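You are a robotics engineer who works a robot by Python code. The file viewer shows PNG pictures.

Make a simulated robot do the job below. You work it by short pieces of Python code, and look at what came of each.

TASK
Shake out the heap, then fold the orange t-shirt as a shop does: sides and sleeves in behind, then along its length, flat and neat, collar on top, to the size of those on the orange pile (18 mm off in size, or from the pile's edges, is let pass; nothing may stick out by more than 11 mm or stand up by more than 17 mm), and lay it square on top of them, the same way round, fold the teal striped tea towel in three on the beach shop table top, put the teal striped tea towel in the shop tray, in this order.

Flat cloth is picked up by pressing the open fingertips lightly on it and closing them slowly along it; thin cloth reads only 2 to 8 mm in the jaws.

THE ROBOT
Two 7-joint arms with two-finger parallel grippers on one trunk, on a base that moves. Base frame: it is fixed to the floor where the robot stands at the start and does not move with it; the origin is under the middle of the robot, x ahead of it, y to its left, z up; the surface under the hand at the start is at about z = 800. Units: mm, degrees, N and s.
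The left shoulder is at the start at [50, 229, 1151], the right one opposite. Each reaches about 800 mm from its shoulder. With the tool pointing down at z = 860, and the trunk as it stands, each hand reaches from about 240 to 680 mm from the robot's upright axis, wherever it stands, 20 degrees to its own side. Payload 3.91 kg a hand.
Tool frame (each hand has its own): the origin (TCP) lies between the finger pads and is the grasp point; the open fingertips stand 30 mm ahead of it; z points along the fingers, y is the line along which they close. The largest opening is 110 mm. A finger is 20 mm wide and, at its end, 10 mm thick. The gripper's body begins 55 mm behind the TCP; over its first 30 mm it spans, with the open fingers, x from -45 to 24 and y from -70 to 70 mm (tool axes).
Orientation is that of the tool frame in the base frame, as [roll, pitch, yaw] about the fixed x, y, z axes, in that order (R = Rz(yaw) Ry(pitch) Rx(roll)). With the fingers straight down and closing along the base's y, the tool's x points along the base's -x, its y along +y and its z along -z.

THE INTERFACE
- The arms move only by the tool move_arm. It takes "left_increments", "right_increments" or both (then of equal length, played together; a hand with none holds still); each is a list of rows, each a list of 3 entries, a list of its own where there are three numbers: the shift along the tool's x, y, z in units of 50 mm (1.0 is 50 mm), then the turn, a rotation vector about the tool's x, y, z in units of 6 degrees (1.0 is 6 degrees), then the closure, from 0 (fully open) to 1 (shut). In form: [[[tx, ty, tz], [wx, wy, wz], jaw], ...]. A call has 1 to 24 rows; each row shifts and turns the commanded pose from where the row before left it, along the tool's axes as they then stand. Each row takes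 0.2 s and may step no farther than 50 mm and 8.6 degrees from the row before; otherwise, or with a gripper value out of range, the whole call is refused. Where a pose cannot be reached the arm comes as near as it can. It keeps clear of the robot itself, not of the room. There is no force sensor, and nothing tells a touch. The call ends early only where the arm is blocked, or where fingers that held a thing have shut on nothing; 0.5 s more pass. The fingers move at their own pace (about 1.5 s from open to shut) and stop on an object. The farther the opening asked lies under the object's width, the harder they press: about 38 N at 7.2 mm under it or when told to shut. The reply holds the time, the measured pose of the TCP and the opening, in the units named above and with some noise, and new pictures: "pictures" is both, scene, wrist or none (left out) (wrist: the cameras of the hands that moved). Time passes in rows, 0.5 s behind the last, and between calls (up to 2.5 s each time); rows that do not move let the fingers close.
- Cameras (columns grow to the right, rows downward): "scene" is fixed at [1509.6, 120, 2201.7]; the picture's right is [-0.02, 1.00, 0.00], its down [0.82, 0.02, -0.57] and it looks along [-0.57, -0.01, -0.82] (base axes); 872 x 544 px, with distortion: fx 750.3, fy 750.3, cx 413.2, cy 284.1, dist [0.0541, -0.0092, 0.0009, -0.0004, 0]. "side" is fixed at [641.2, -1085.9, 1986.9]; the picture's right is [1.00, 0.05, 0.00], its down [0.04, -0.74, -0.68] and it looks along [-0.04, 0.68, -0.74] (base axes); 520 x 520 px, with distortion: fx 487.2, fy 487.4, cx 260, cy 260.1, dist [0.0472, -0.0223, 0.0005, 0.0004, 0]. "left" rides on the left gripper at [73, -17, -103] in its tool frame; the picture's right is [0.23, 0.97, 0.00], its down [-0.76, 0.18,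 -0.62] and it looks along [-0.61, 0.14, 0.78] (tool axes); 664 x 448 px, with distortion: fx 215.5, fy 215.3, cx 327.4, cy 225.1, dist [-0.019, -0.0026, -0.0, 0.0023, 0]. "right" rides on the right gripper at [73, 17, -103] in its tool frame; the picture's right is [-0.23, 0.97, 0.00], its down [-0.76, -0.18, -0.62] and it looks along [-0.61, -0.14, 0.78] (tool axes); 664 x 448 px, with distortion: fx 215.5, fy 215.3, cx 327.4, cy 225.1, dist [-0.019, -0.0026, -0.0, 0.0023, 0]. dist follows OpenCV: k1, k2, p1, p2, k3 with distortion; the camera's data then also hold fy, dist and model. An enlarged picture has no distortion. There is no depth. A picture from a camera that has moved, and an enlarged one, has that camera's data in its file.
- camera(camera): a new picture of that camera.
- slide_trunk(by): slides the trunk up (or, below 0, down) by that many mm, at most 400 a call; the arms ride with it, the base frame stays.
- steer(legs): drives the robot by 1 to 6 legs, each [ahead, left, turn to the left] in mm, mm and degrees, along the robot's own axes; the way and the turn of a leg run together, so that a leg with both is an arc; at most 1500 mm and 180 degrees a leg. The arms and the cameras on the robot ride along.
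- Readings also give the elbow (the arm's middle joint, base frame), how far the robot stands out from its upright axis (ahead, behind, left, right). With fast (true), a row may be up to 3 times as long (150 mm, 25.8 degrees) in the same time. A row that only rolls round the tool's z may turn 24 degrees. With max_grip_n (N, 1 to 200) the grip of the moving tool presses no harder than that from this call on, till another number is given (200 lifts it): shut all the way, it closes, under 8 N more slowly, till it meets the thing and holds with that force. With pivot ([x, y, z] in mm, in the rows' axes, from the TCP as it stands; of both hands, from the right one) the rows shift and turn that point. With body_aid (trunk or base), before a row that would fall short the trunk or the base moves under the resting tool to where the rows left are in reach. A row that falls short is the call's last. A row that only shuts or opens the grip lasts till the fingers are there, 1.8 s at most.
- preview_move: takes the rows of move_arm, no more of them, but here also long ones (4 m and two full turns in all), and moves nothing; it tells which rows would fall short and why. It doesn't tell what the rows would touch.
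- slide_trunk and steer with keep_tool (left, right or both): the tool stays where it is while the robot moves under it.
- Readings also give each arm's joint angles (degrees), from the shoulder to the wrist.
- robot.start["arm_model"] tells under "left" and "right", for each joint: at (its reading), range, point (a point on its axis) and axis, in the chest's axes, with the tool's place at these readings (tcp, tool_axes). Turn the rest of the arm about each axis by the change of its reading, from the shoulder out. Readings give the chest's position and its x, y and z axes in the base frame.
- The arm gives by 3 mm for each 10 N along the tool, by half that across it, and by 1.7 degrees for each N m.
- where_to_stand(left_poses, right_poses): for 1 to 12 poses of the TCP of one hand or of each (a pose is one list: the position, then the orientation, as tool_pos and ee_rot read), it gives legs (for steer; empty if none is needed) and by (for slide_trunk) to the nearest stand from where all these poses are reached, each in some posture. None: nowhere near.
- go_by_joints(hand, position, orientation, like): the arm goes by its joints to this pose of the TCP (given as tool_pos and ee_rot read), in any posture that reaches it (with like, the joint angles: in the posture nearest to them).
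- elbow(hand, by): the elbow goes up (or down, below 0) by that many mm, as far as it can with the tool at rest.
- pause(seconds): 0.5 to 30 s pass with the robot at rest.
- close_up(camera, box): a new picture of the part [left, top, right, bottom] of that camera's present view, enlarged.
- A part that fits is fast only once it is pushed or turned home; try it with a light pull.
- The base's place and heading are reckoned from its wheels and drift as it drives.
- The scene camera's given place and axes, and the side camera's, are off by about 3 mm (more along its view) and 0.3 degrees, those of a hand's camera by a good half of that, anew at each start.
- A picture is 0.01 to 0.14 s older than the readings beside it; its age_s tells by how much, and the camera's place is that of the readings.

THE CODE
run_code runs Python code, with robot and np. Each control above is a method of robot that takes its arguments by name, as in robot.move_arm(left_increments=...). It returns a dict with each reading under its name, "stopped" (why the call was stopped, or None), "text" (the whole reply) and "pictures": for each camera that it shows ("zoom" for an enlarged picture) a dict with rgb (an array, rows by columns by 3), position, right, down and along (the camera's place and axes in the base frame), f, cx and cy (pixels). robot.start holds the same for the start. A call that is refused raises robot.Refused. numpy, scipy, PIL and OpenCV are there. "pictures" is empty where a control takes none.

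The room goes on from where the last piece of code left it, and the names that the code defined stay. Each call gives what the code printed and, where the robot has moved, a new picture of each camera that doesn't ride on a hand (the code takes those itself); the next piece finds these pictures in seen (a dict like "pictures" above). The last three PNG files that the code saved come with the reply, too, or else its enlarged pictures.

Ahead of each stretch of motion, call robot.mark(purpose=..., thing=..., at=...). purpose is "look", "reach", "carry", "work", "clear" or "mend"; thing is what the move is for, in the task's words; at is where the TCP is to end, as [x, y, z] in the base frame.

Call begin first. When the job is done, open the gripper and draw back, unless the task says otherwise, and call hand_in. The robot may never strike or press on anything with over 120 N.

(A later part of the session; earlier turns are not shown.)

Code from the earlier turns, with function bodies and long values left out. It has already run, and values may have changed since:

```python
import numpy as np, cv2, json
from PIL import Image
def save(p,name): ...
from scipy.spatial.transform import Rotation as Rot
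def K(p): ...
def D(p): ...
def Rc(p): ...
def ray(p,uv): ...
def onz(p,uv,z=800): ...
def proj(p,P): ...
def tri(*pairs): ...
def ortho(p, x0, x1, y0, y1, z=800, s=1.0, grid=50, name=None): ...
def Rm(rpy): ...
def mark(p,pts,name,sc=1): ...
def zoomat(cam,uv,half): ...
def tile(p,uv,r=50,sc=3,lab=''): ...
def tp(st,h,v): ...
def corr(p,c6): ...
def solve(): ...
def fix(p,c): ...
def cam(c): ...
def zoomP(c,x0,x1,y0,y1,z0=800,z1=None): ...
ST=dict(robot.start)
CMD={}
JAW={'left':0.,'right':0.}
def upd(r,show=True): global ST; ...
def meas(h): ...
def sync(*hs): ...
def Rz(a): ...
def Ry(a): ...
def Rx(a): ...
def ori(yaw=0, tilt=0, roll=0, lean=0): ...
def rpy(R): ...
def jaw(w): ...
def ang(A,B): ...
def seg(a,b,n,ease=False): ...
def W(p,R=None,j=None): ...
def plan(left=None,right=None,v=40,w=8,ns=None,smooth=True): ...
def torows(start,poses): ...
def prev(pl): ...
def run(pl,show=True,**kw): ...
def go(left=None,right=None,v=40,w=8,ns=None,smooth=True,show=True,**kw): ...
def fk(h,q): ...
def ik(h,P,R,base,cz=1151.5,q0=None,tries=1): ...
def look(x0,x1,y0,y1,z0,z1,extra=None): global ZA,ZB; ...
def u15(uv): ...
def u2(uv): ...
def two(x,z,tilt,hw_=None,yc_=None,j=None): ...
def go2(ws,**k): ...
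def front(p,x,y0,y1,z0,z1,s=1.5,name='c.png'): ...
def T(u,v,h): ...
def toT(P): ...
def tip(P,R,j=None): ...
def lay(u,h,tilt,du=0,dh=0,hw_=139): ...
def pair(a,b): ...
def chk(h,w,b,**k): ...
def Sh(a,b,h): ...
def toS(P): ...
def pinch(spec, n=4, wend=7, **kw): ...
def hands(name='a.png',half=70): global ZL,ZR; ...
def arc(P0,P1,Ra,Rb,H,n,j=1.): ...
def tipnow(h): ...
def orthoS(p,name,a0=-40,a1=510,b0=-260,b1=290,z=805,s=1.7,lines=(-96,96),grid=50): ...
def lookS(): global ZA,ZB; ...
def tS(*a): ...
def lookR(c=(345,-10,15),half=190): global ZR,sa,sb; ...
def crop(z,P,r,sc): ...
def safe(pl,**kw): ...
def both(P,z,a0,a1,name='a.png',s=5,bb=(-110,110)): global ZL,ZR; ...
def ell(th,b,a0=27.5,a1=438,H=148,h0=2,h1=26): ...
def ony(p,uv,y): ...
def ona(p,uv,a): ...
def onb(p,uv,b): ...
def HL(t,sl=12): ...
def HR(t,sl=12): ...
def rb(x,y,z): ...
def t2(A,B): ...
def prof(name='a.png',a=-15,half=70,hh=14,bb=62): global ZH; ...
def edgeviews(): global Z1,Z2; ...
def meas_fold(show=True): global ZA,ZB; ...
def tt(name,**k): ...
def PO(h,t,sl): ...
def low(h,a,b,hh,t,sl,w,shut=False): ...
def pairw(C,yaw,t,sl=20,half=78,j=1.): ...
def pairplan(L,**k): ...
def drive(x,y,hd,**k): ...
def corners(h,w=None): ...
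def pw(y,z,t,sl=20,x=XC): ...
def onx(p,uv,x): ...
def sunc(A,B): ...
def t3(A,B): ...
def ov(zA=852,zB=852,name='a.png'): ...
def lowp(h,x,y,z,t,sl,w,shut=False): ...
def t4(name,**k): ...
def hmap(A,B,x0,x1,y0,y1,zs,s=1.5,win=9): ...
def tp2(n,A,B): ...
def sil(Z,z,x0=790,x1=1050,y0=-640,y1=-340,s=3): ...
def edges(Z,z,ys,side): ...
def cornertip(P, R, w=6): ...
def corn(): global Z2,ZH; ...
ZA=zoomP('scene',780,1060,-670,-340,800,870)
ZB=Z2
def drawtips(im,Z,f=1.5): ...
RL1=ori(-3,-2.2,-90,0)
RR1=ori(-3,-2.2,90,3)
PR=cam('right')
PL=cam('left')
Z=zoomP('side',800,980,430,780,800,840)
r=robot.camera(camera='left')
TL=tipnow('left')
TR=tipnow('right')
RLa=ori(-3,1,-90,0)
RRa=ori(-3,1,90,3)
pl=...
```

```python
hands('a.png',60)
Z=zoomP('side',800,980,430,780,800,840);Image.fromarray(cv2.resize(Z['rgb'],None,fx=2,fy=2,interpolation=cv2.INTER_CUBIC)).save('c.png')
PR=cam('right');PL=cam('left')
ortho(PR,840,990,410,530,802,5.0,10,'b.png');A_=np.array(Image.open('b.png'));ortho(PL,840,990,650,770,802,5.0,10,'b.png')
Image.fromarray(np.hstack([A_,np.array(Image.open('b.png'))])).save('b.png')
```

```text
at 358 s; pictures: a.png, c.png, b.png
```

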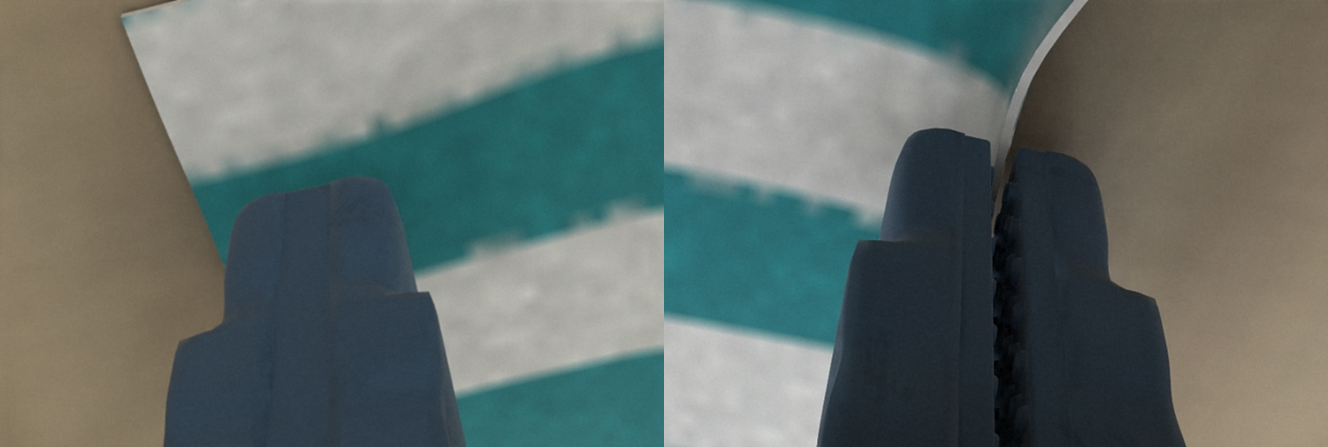

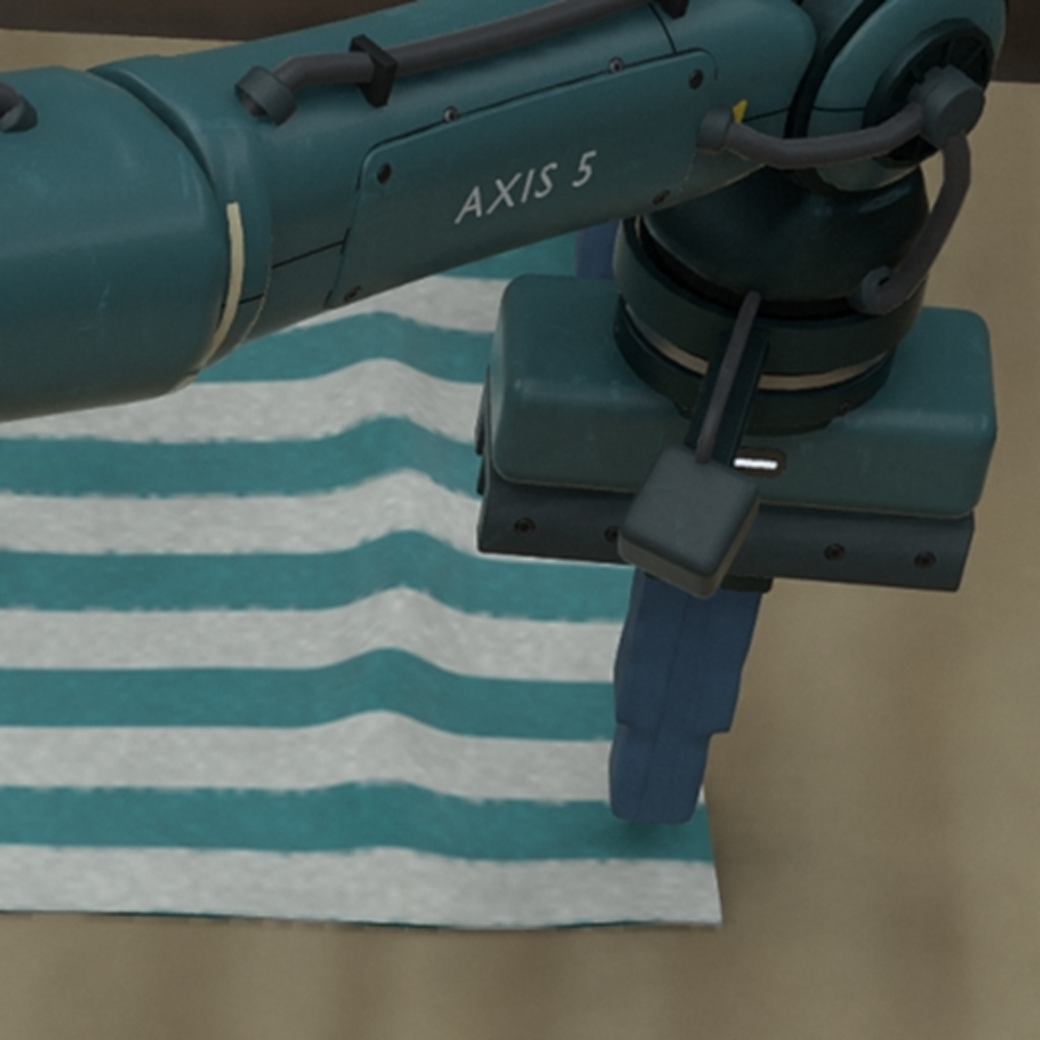

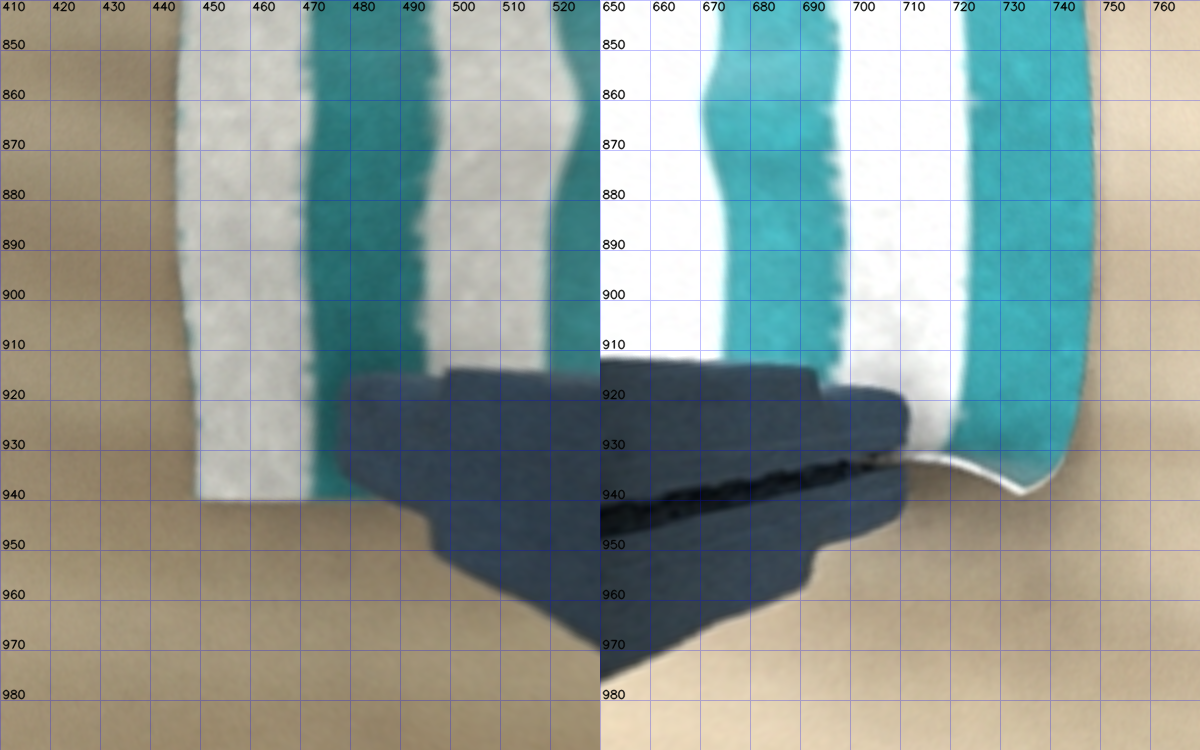

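```python
RR2=ori(-1,-0.8,90,0)
robot.mark(purpose='mend',thing='teal striped tea towel',at=[926,484,830])
pl={'right':[tip([924,481,813],RR2,jaw(38)),tip([926,484,812],RR2,jaw(38)),tip([926,484,810],RR2,jaw(38)),tip([926,484,804],RR2,jaw(38)),tip([926,484,798.6],RR2,jaw(38))]}
safe(pl,max_grip_n=15)
hands('a.png',70)
```

```text
5 rows: every row is in reach
t 359.7 stopped: None base [321.2, 547.4, -0.4] chest z 1084.7
  left [932.7, 705.4, 845.5] [-178.4, -0.1, 87.0] w 2.0 q [76, 15, -68, 47, 68, -96, -64] elb [668, 836, 1021]
  right [926.3, 484.1, 830.6] [179.2, 0.2, -91.0] w 38.1 q [85, 2, -95, 39, 92, -83, -53] elb [677, 324, 1057]
  err {'right': ([-0.1, 0.1, 2.0], np.float64(0.2))}
at 360 s; pictures: scene, side, a.png
```

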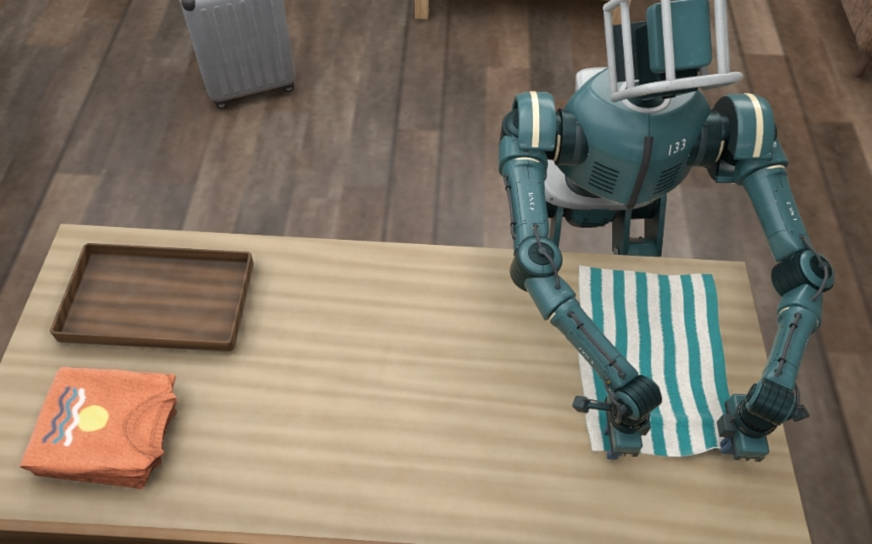

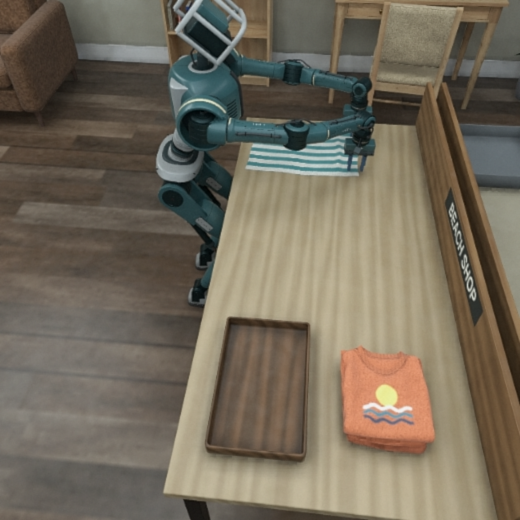

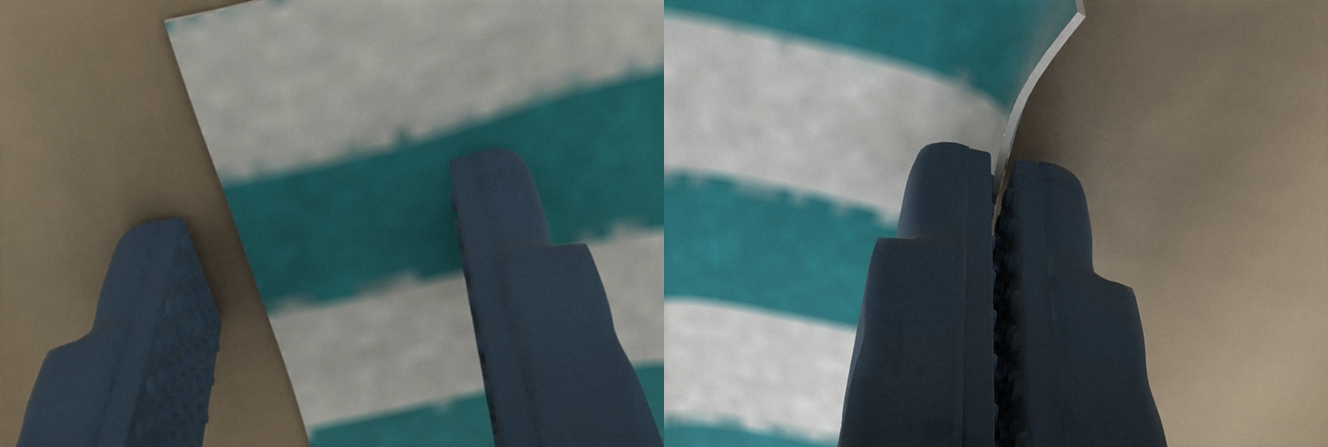

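```python
pinch({'right':1},n=6,wend=6,max_grip_n=15)
hands('a.png',70)
Z=zoomP('side',800,980,430,780,800,840);Image.fromarray(cv2.resize(Z['rgb'],None,fx=2,fy=2,interpolation=cv2.INTER_CUBIC)).save('c.png')
```

```text
t 361.7 stopped: None base [321.2, 547.4, -0.4] chest z 1084.7
  left [932.6, 705.3, 845.4] [-178.4, -0.1, 87.0] w 2.0 q [76, 15, -68, 47, 68, -96, -64] elb [668, 836, 1020]
  right [909.6, 484.6, 830.9] [179.3, 0.2, -90.9] w 2.4 q [86, 6, -95, 48, 91, -83, -48] elb [677, 301, 1058]
  err {'right': ([-0.8, 0.3, 2.3], np.float64(0.2))}
at 362 s; pictures: scene, side, a.png, c.png
```

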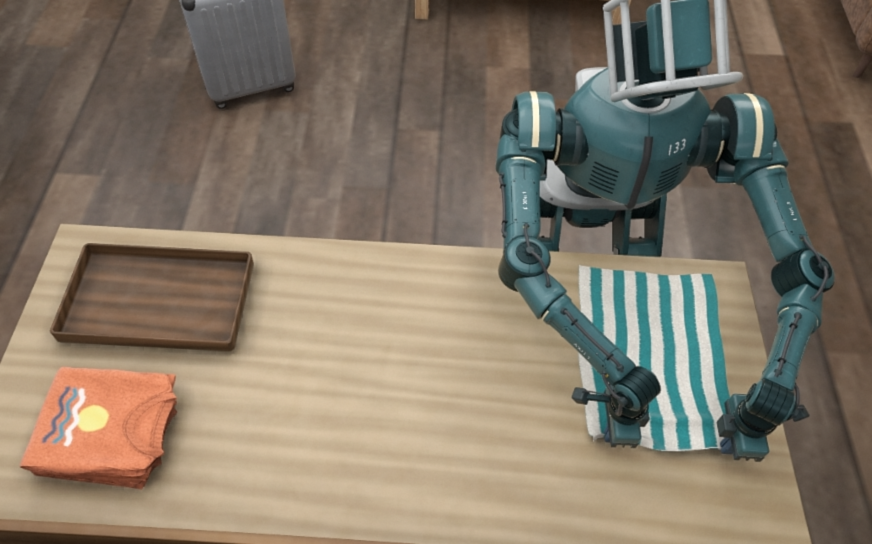

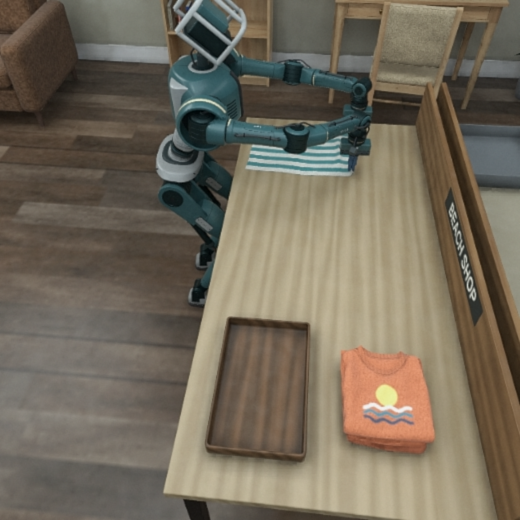

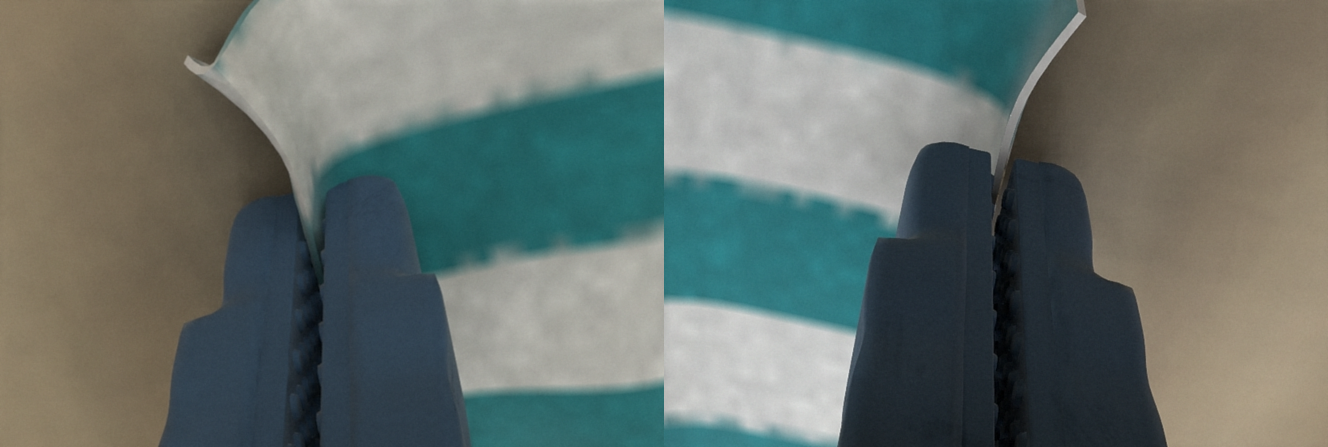

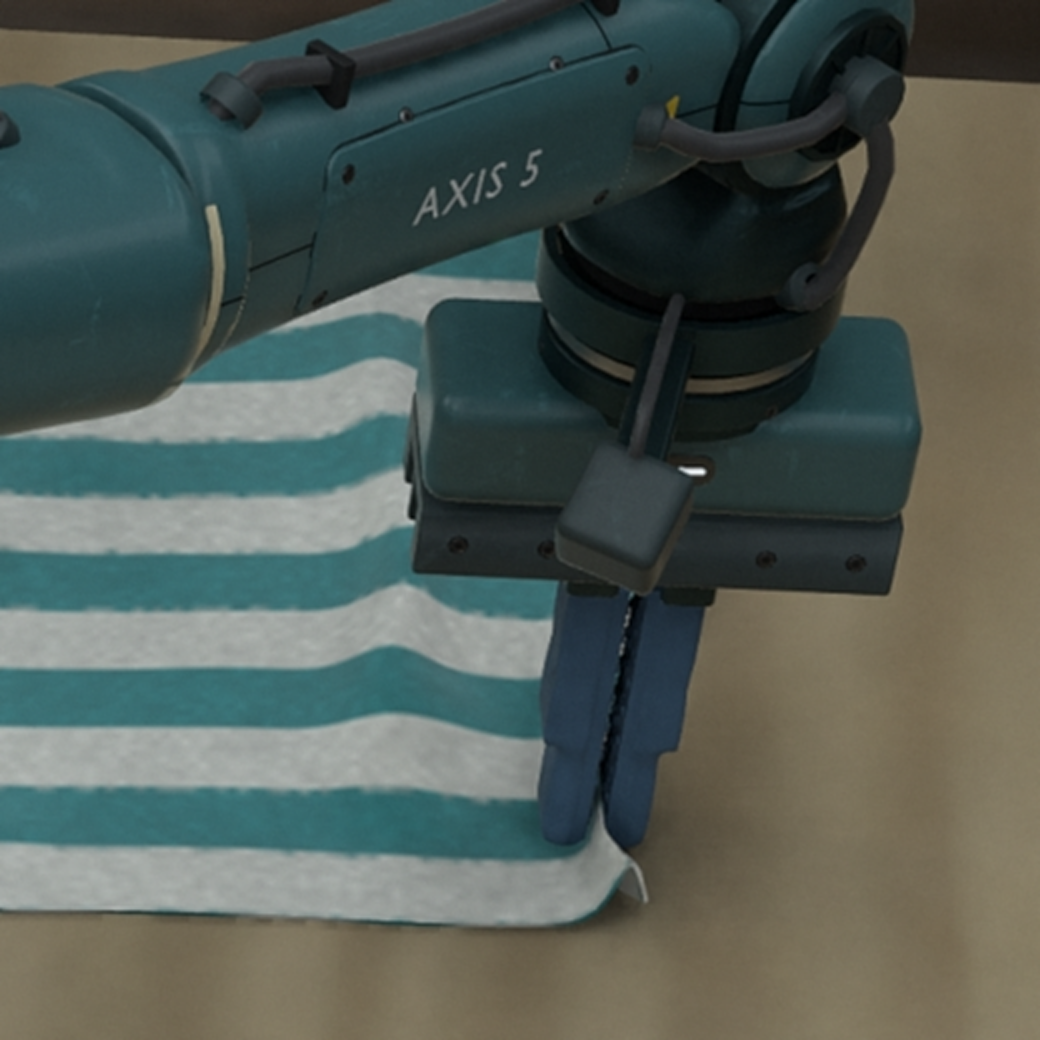

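```python
robot.mark(purpose='work',thing='teal striped tea towel',at=[676,494,842])
TL=tipnow('left');TR=tipnow('right')
def ell(P0,P1,Ra,Rb,n,first=True):
    out=[]
    for i in range(1,n+1):
        t=i/n;th=t*np.radians(65)
        if first: sx=(1-np.cos(th))/(1-np.cos(np.radians(65)));sz=np.sin(th)/np.sin(np.radians(65))
        else:
            th=(1-t)*np.radians(65);sx=1-(1-np.cos(th))/(1-np.cos(np.radians(65)));sz=1-np.sin(th)/np.sin(np.radians(65))
        P=np.array(P0,float)+(np.array(P1,float)-P0)*np.array([sx,sx,sz])
        R=Ra@Rot.from_rotvec(t*Rot.from_matrix(Ra.T@Rb).as_rotvec()).as_matrix()
        out.append(tip(P,R,1.))
    return out
pl={'left':ell(TL,[872,706,890],CMD['left'][1],ori(-3,14,-90,0),7),'right':ell(TR,[866,484,868],CMD['right'][1],ori(-3,14,90,0),7)}
safe(pl,max_grip_n=15)
if min(ST['left_width'],ST['right_width'])>0.8:
    drive(203,557,-0.4)
look(620,960,430,800,800,890)
hands('c.png',110)
```

```text
7 rows: every row is in reach
t 363.5 stopped: None base [321.2, 547.4, -0.4] chest z 1084.1
  left [864.7, 707.2, 918.8] [166.2, -0.1, 87.1] w 2.0 q [74, 33, -63, 92, 65, -99, -42] elb [633, 928, 1017]
  right [858.7, 484.2, 897.1] [-166.3, 0.0, -93.2] w 2.7 q [95, 20, -97, 85, 82, -80, -21] elb [664, 227, 1107]
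  err {'left': ([-0.1, 0.8, -0.3], np.float64(0.2)), 'right': ([-0.1, -0.2, -0.0], np.float64(0.4))}
t 365.0 stopped: None base [203.3, 554.6, -0.5] chest z 1084.1
  left [747.9, 716.2, 919.4] [166.1, 0.0, 87.1] w 2.0 q [74, 33, -63, 92, 65, -99, -42] elb [516, 938, 1017]
  right [742.1, 493.4, 897.4] [-165.9, 0.0, -93.2] w 2.7 q [95, 20, -97, 85, 82, -79, -21] elb [547, 236, 1107]
at 365 s; pictures: scene, side, a.png, b.png, c.png
```

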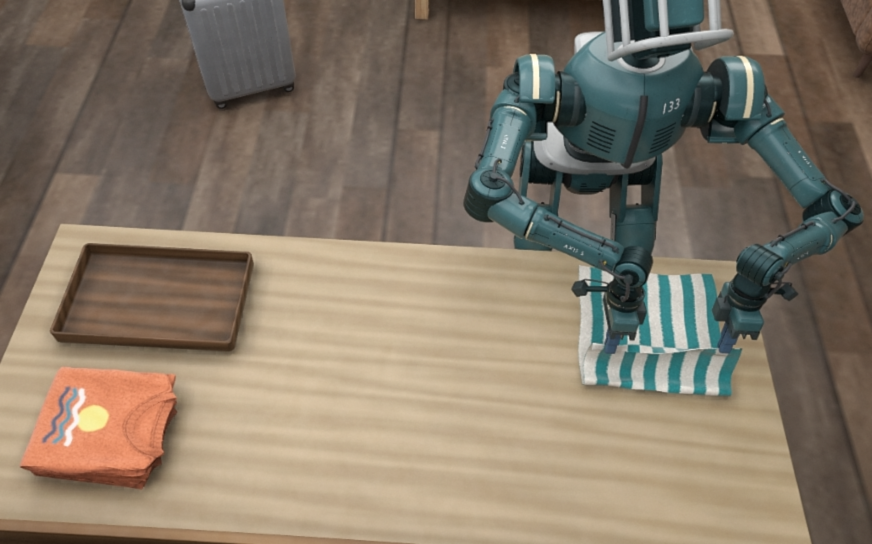

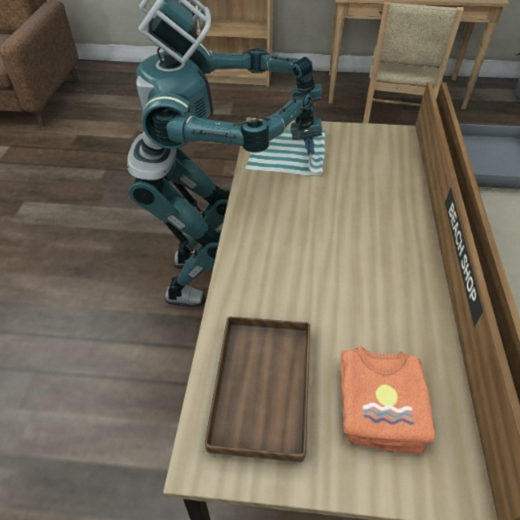

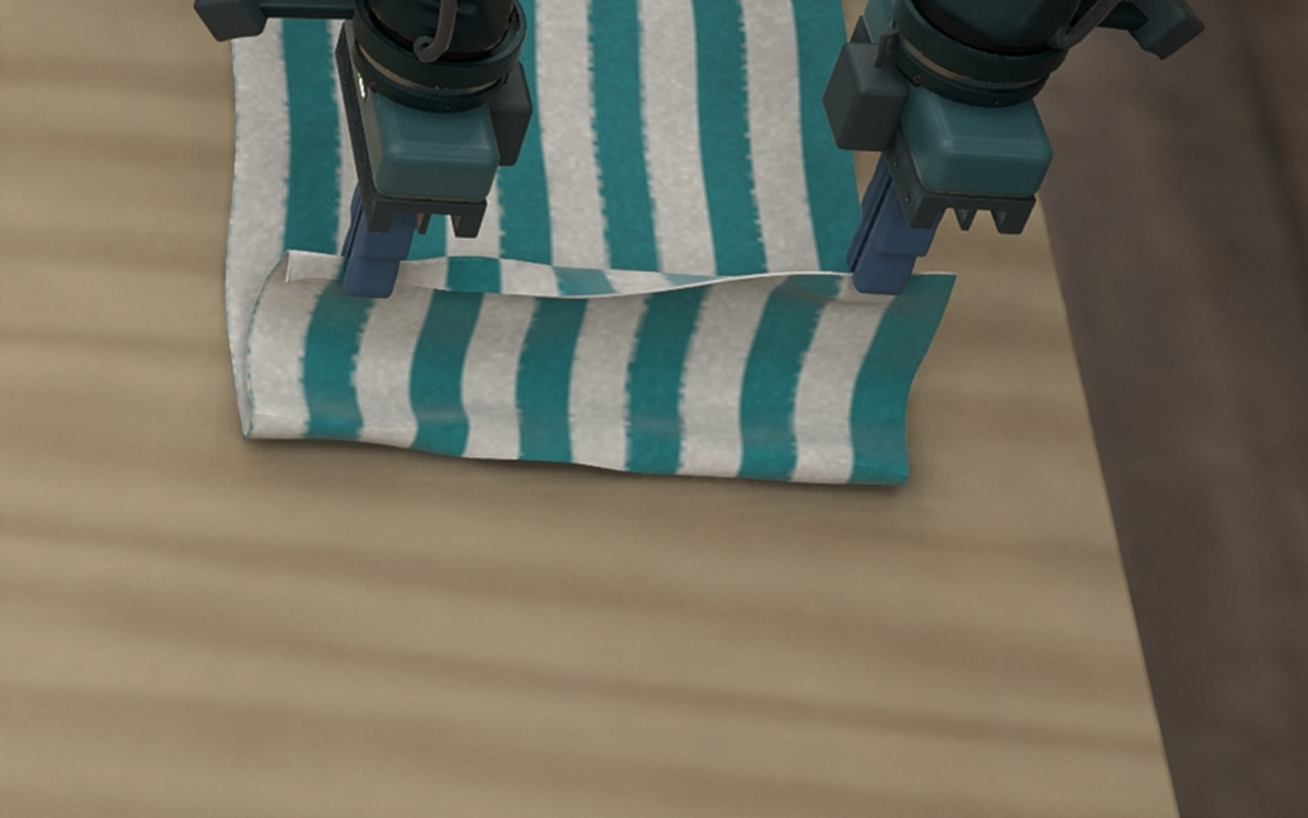

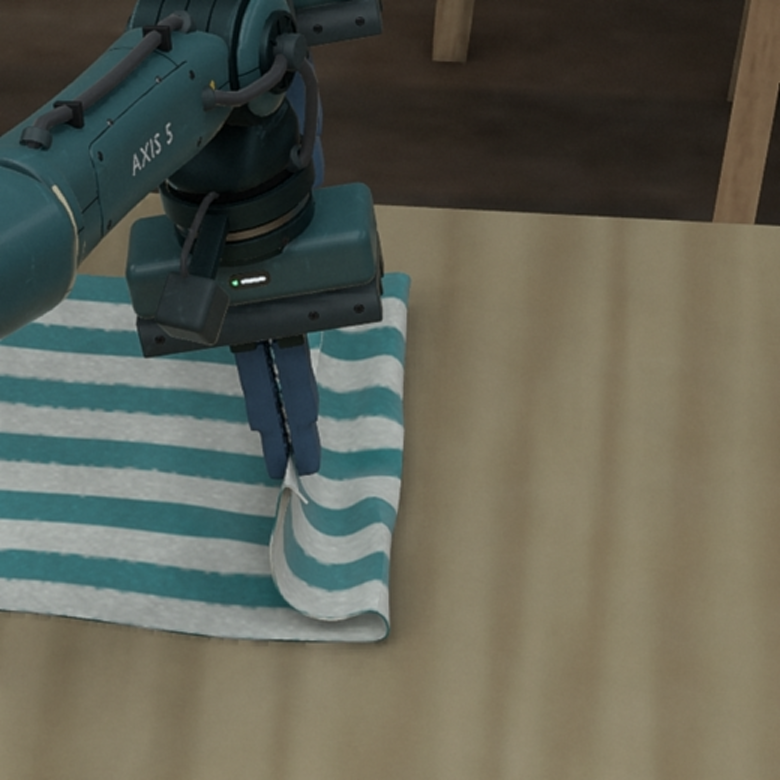

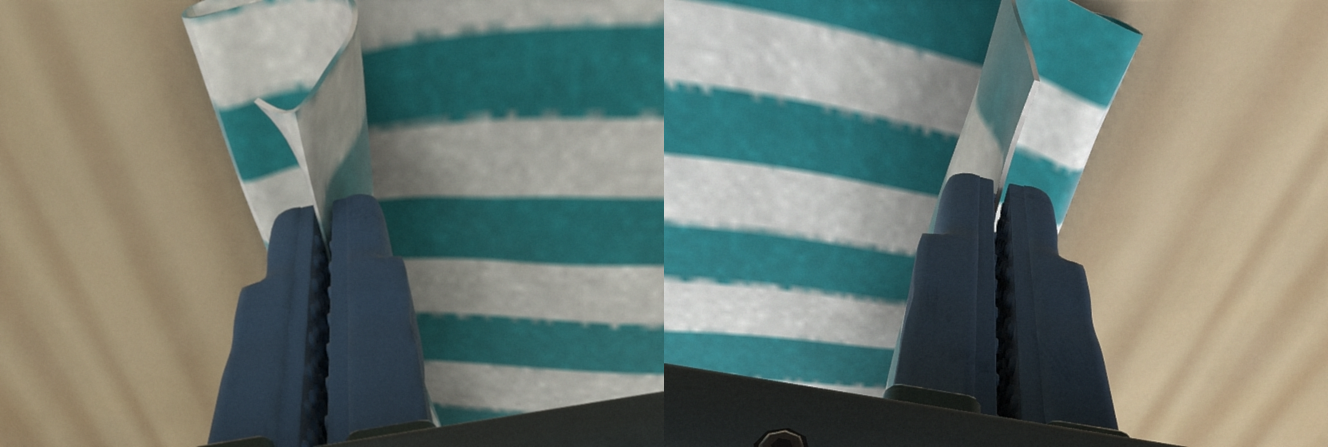

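```python
print('apex',onz(ZA,u15([[246,437],[560,463],[906,484]]),807).round(1))
print(tri((ZA,u15([247,434])),(ZB,u15([388,628]))))
print('tips',tipnow('left'),tipnow('right'))
im=cv2.resize(ZA['rgb'],None,fx=1.5,fy=1.5,interpolation=cv2.INTER_CUBIC);Image.fromarray(drawtips(im,ZA)).save('a.png')
TB=zoomP('scene',440,990,420,880,800,800);ortho(TB,440,990,420,880,801,2.0,50,'b.png')
```

```text
apex [[797.6 459.4 807. ]
 [807.5 600.4 807. ]
 [814.5 755.2 807. ]]
(array([796.7, 459.8, 809.2]), [0.5, 0.5])
tips [755.09761188 715.83538471 890.27850555] [749.39705476 492.9920313  868.30383954]
at 365 s; pictures: a.png, b.png
```

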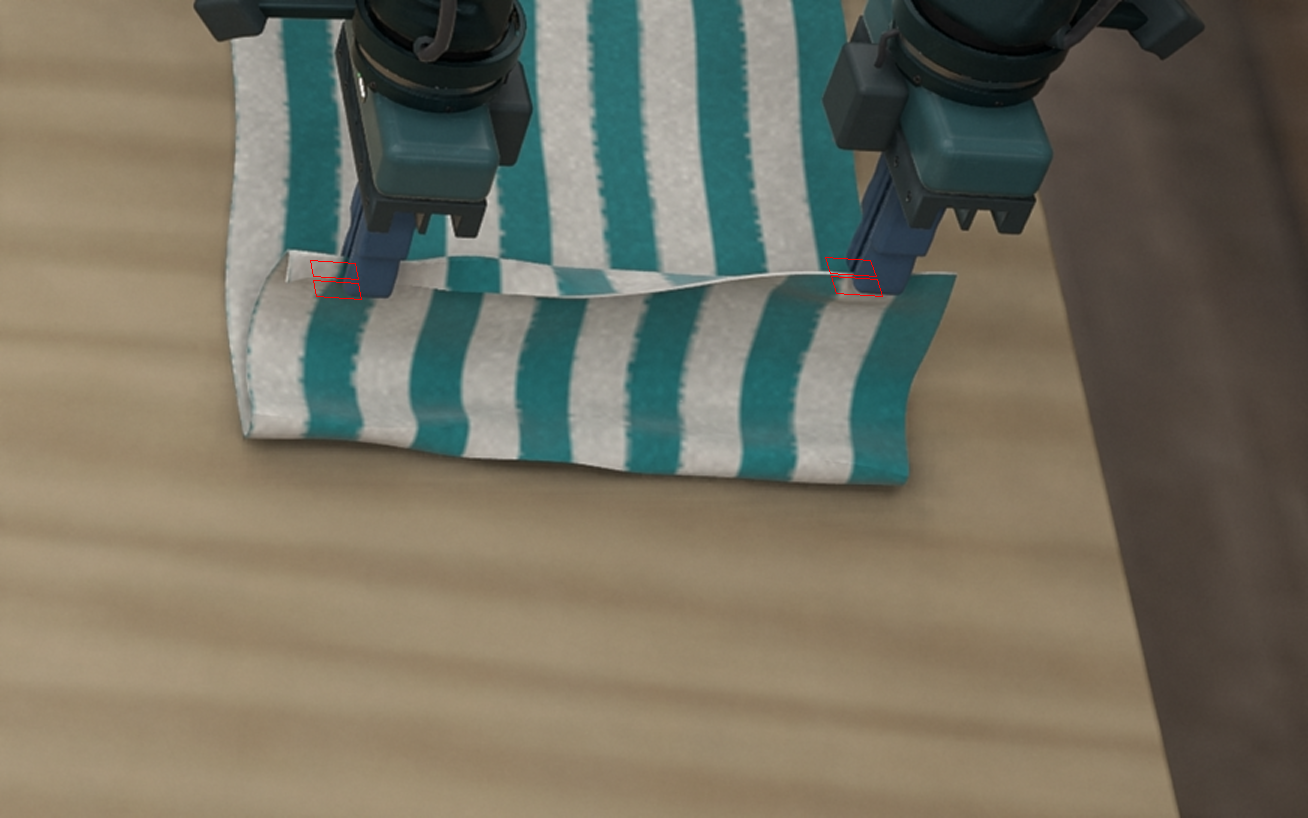

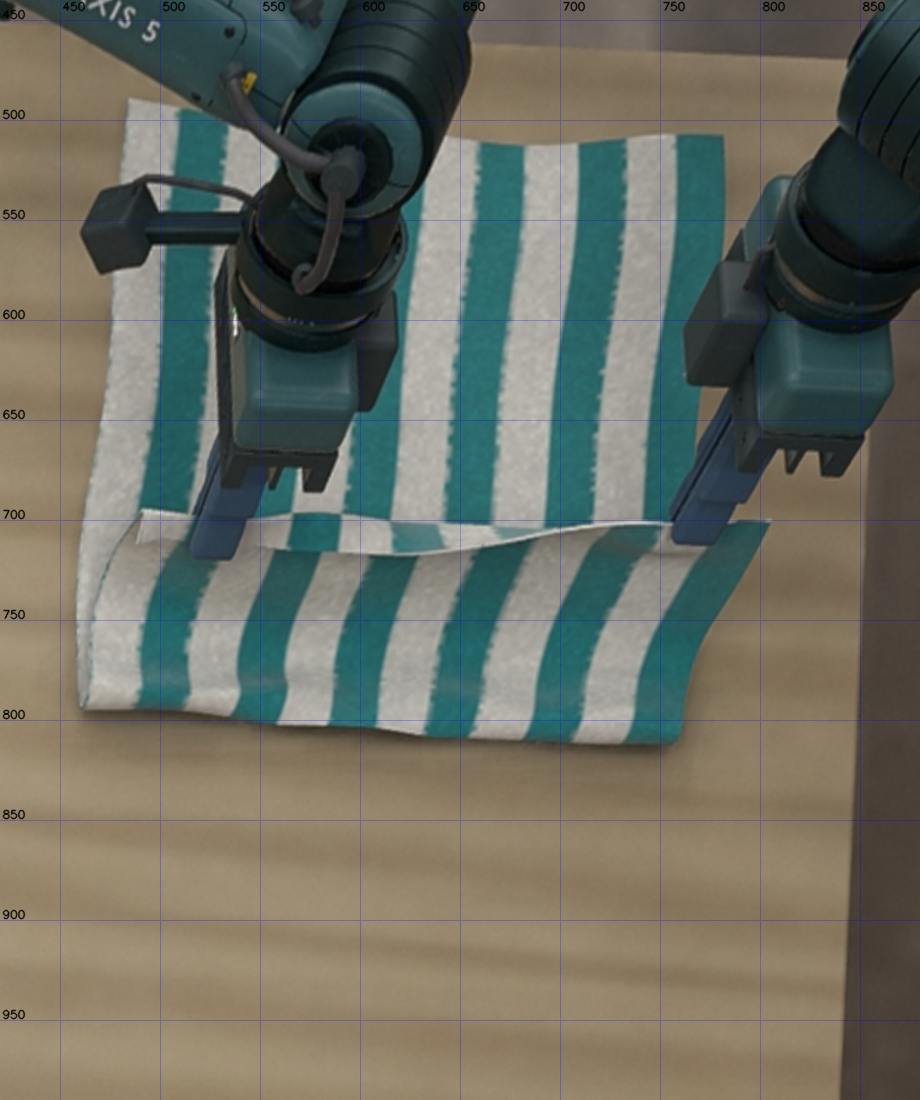

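```python
TL=tipnow('left');TR=tipnow('right')
JAW['left']=JAW['right']=1.
pl={'left':ell(TL,[672,716,820],CMD['left'][1],ori(-4,30,-90,0),7,False),'right':ell(TR,[690,490.5,817],CMD['right'][1],ori(-4,30,90,0),7,False)}
safe(pl,max_grip_n=15)
look(620,860,430,800,800,850)
hands('c.png',110)
```

```text
7 rows: every row is in reach
t 367.9 stopped: None base [201.6, 558.8, -0.6] chest z 1083.3
  left [657.5, 717.5, 845.6] [150.3, 0.1, 85.9] w 2.0 q [58, 47, -68, 123, 43, -87, -25] elb [449, 999, 969]
  right [676.1, 492.3, 843.8] [-150.2, 0.1, -93.8] w 2.7 q [92, 25, -106, 111, 56, -76, 7] elb [539, 211, 1088]
  err {'left': ([0.5, 0.5, -0.4], np.float64(0.3)), 'right': ([1.1, 0.8, 0.8], np.float64(0.3))}
at 368 s; pictures: scene, side, a.png, b.png, c.png
```

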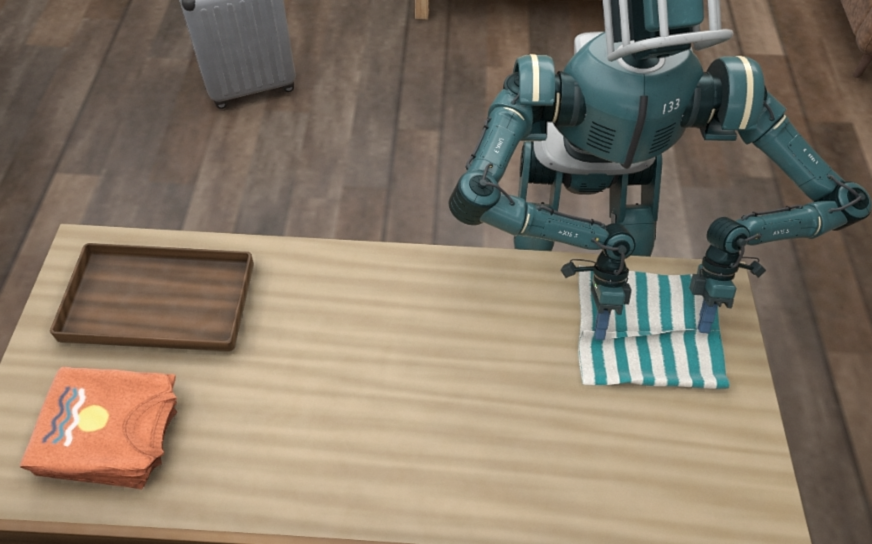

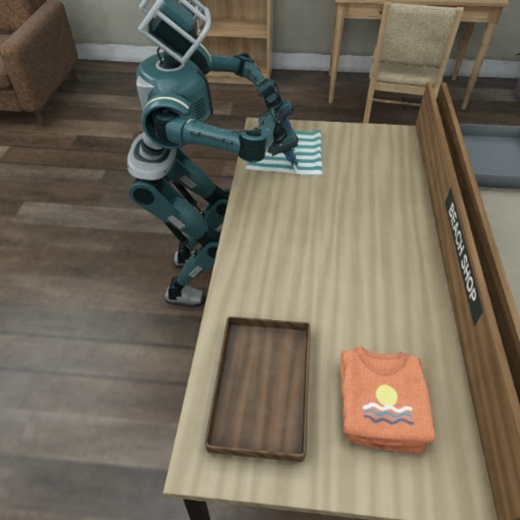

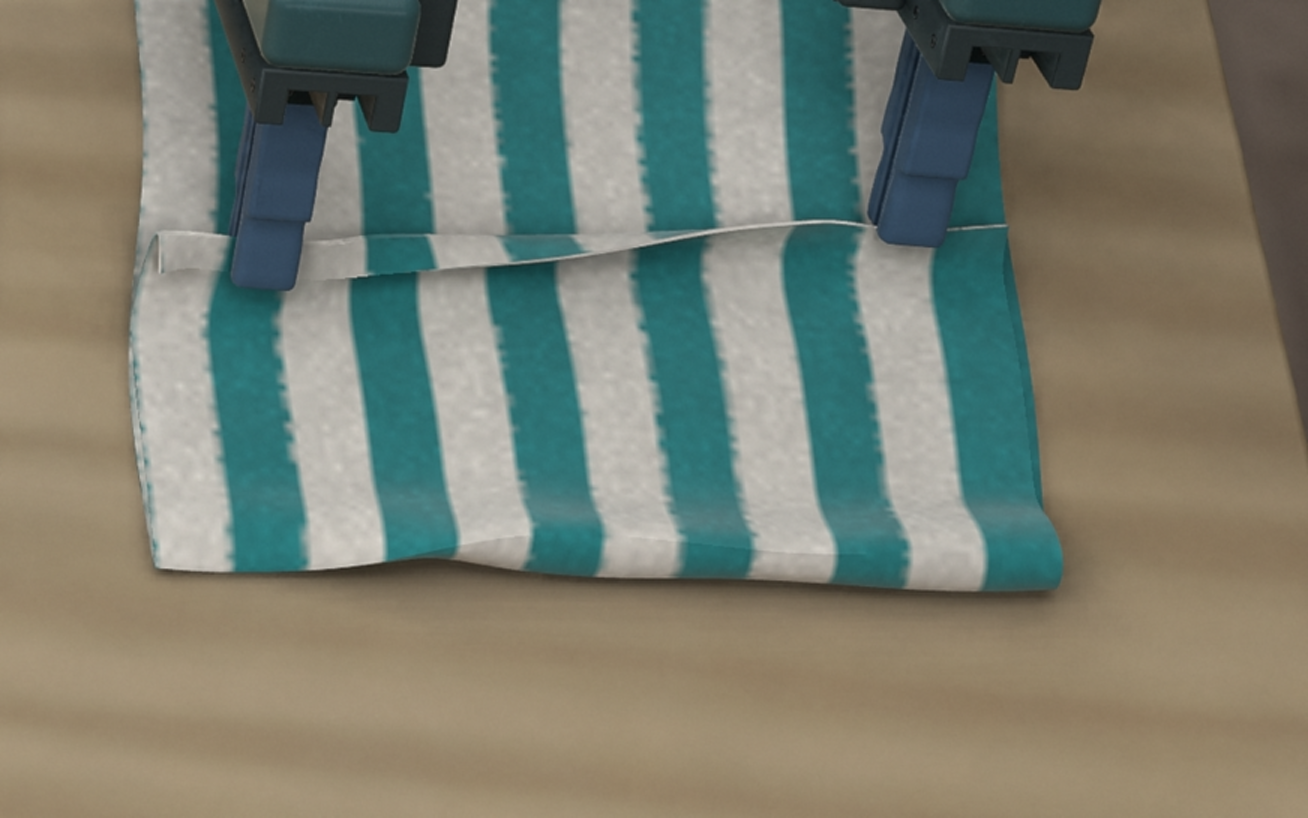

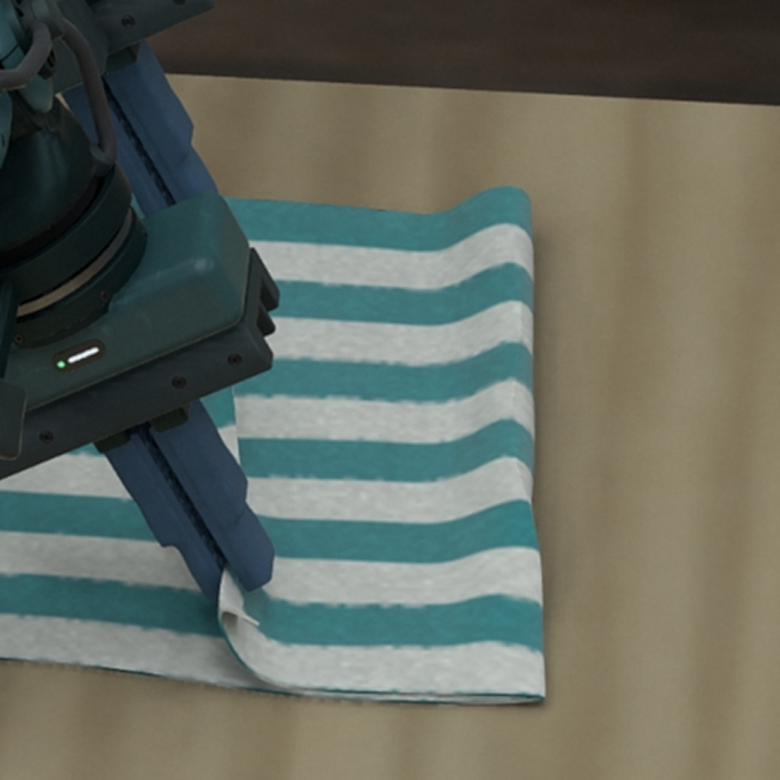

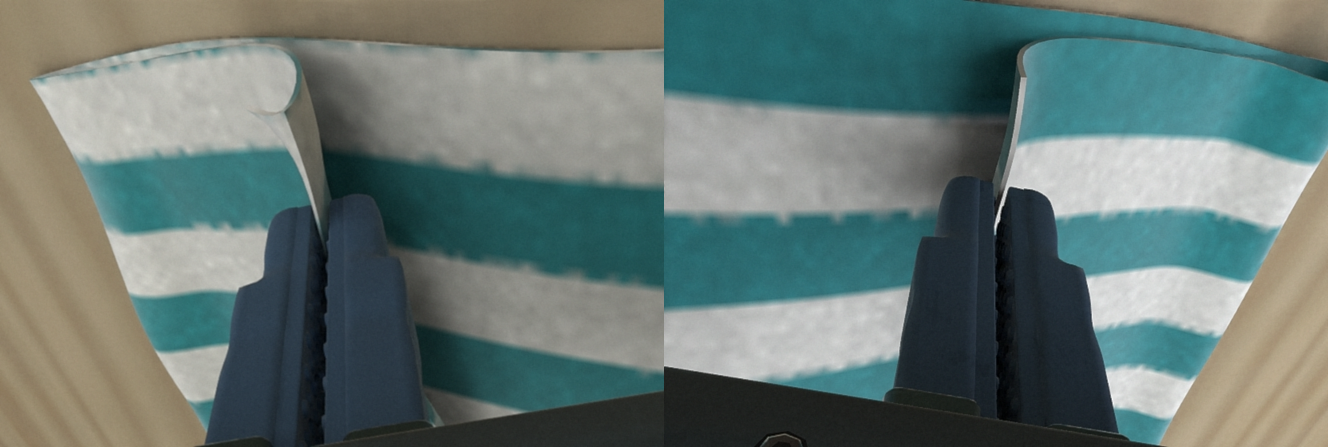

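```python
print(tri((ZA,u15([158,567])),(ZB,u15([545,697]))))
print('apex',onz(ZA,u15([[158,567],[300,570],[430,558],[560,575],[800,583],[1050,590]]),805).round(1))
print('loop top',tri((ZA,u15([829,540])),(ZB,u15([519,301]))),tri((ZA,u15([982,540])),(ZB,u15([512,224]))))
print('left hem corner',onz(ZA,u15([1006,226]),818))
print('right curl',tri((ZA,u15([160,273])),(ZB,u15([258,623]))))
print(tipnow('left'),tipnow('right'))
TB=zoomP('scene',440,990,420,880,800,800);ortho(TB,440,860,420,880,802,2.0,50,'b.png')
```

```text
(array([795. , 460.6, 803.3]), [0.1, 0.1])
apex [[795.7 460.3 805. ]
 [795.7 506.8 805. ]
 [790.4 550.2 805. ]
 [795.6 592.  805. ]
 [796.7 670.4 805. ]
 [797.4 752.  805. ]]
loop top (array([789.7, 676.1, 819.9]), [1.2, 1.2]) (array([788.5, 726.1, 820.2]), [1.0, 1.0])
left hem corner [666.11792829 760.45243182 818.        ]
right curl (array([695.2, 468. , 824.9]), [0.2, 0.2])
[672. 716. 820.] [690.  490.5 817. ]
at 368 s; pictures: b.png
```

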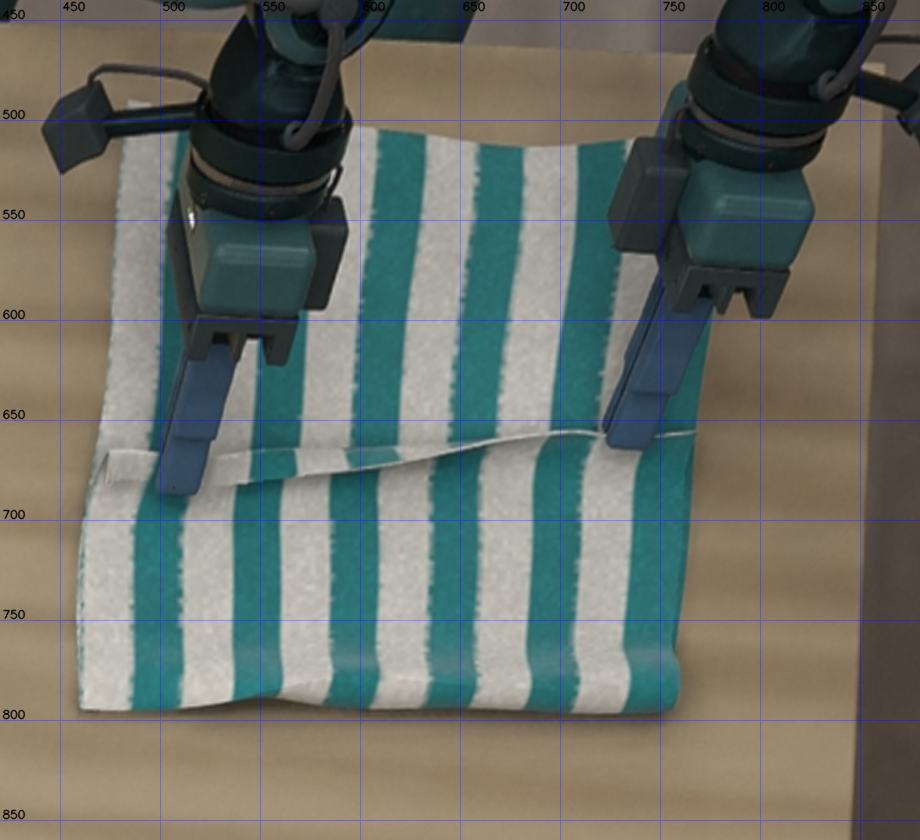

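```python
robot.mark(purpose='clear',thing='teal striped tea towel',at=[640,492,865])
TL=tipnow('left');TR=tipnow('right');RLc=CMD['left'][1];RRc=CMD['right'][1]
RL3=ori(0,0.8,-90,0);RR3=ori(-6,0.8,90,0)
pl={'left':[tip(TL+[0,0,0],RLc,jaw(10)),tip(TL+[0,0,1],RLc,jaw(18)),tip(TL+[-1,0,3],RLc,jaw(22)),tip(TL+[-8,0,10],RLc,jaw(24)),tip(TL+[-22,1,20],RLc,jaw(26)),tip(TL+[-42,3,30],ori(-4,27,-90),jaw(30))],
    'right':[tip(TR+[-2,0,0],RRc,jaw(10)),tip(TR+[-6,0,1],RRc,jaw(18)),tip(TR+[-11,0,3],RRc,jaw(22)),tip(TR+[-20,1,7],RRc,jaw(24)),tip(TR+[-34,2,15],RRc,jaw(26)),tip(TR+[-55,4,28],ori(-4,27,90),jaw(30))]}
for P_L,P_R,t in[([600,723,858],[603,498,855],21),([568,727,858],[567,501,856],14),([540,731,850],[535,504,848],8),([525,733,836],[516,506,834],3),([521,733.5,822],[510,507,820],.8)]:
    f=1-(t-.8)/26.2
    pl['left'].append(tip(P_L,ori(-4+4*f,t,-90),jaw(38)));pl['right'].append(tip(P_R,ori(-4-2*f,t,90),jaw(38)))
safe(pl,max_grip_n=15)
TB=zoomP('scene',440,990,420,880,800,800);ortho(TB,440,860,420,880,802,2.0,50,'b.png')
PR=cam('right');PL=cam('left')
ortho(PR,460,570,450,560,801.5,5.0,10,'c.png');A_=np.array(Image.open('c.png'));ortho(PL,460,570,680,790,801.5,5.0,10,'c.png')
Image.fromarray(np.hstack([A_,np.array(Image.open('c.png'))])).save('c.png')
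ZB=zoomP('side',480,830,450,790,800,830);Image.fromarray(cv2.resize(ZB['rgb'],None,fx=2,fy=2,interpolation=cv2.INTER_CUBIC)).save('a.png')
```

```text
11 rows: every row is in reach
t 370.6 stopped: None base [201.6, 558.8, -0.6] chest z 1085.2
  left [520.8, 734.4, 852.0] [179.5, 0.1, 90.1] w 38.1 q [60, 52, -67, 134, 75, -101, -13] elb [435, 1019, 990]
  right [510.0, 508.1, 849.9] [-179.0, -0.1, -96.0] w 38.4 q [89, 25, -98, 125, 83, -84, 16] elb [539, 212, 1076]
  err {'left': ([0.2, 0.9, 0.0], np.float64(0.3)), 'right': ([0.4, 1.1, -0.1], np.float64(0.2))}
at 371 s; pictures: scene, side, b.png, c.png, a.png
```

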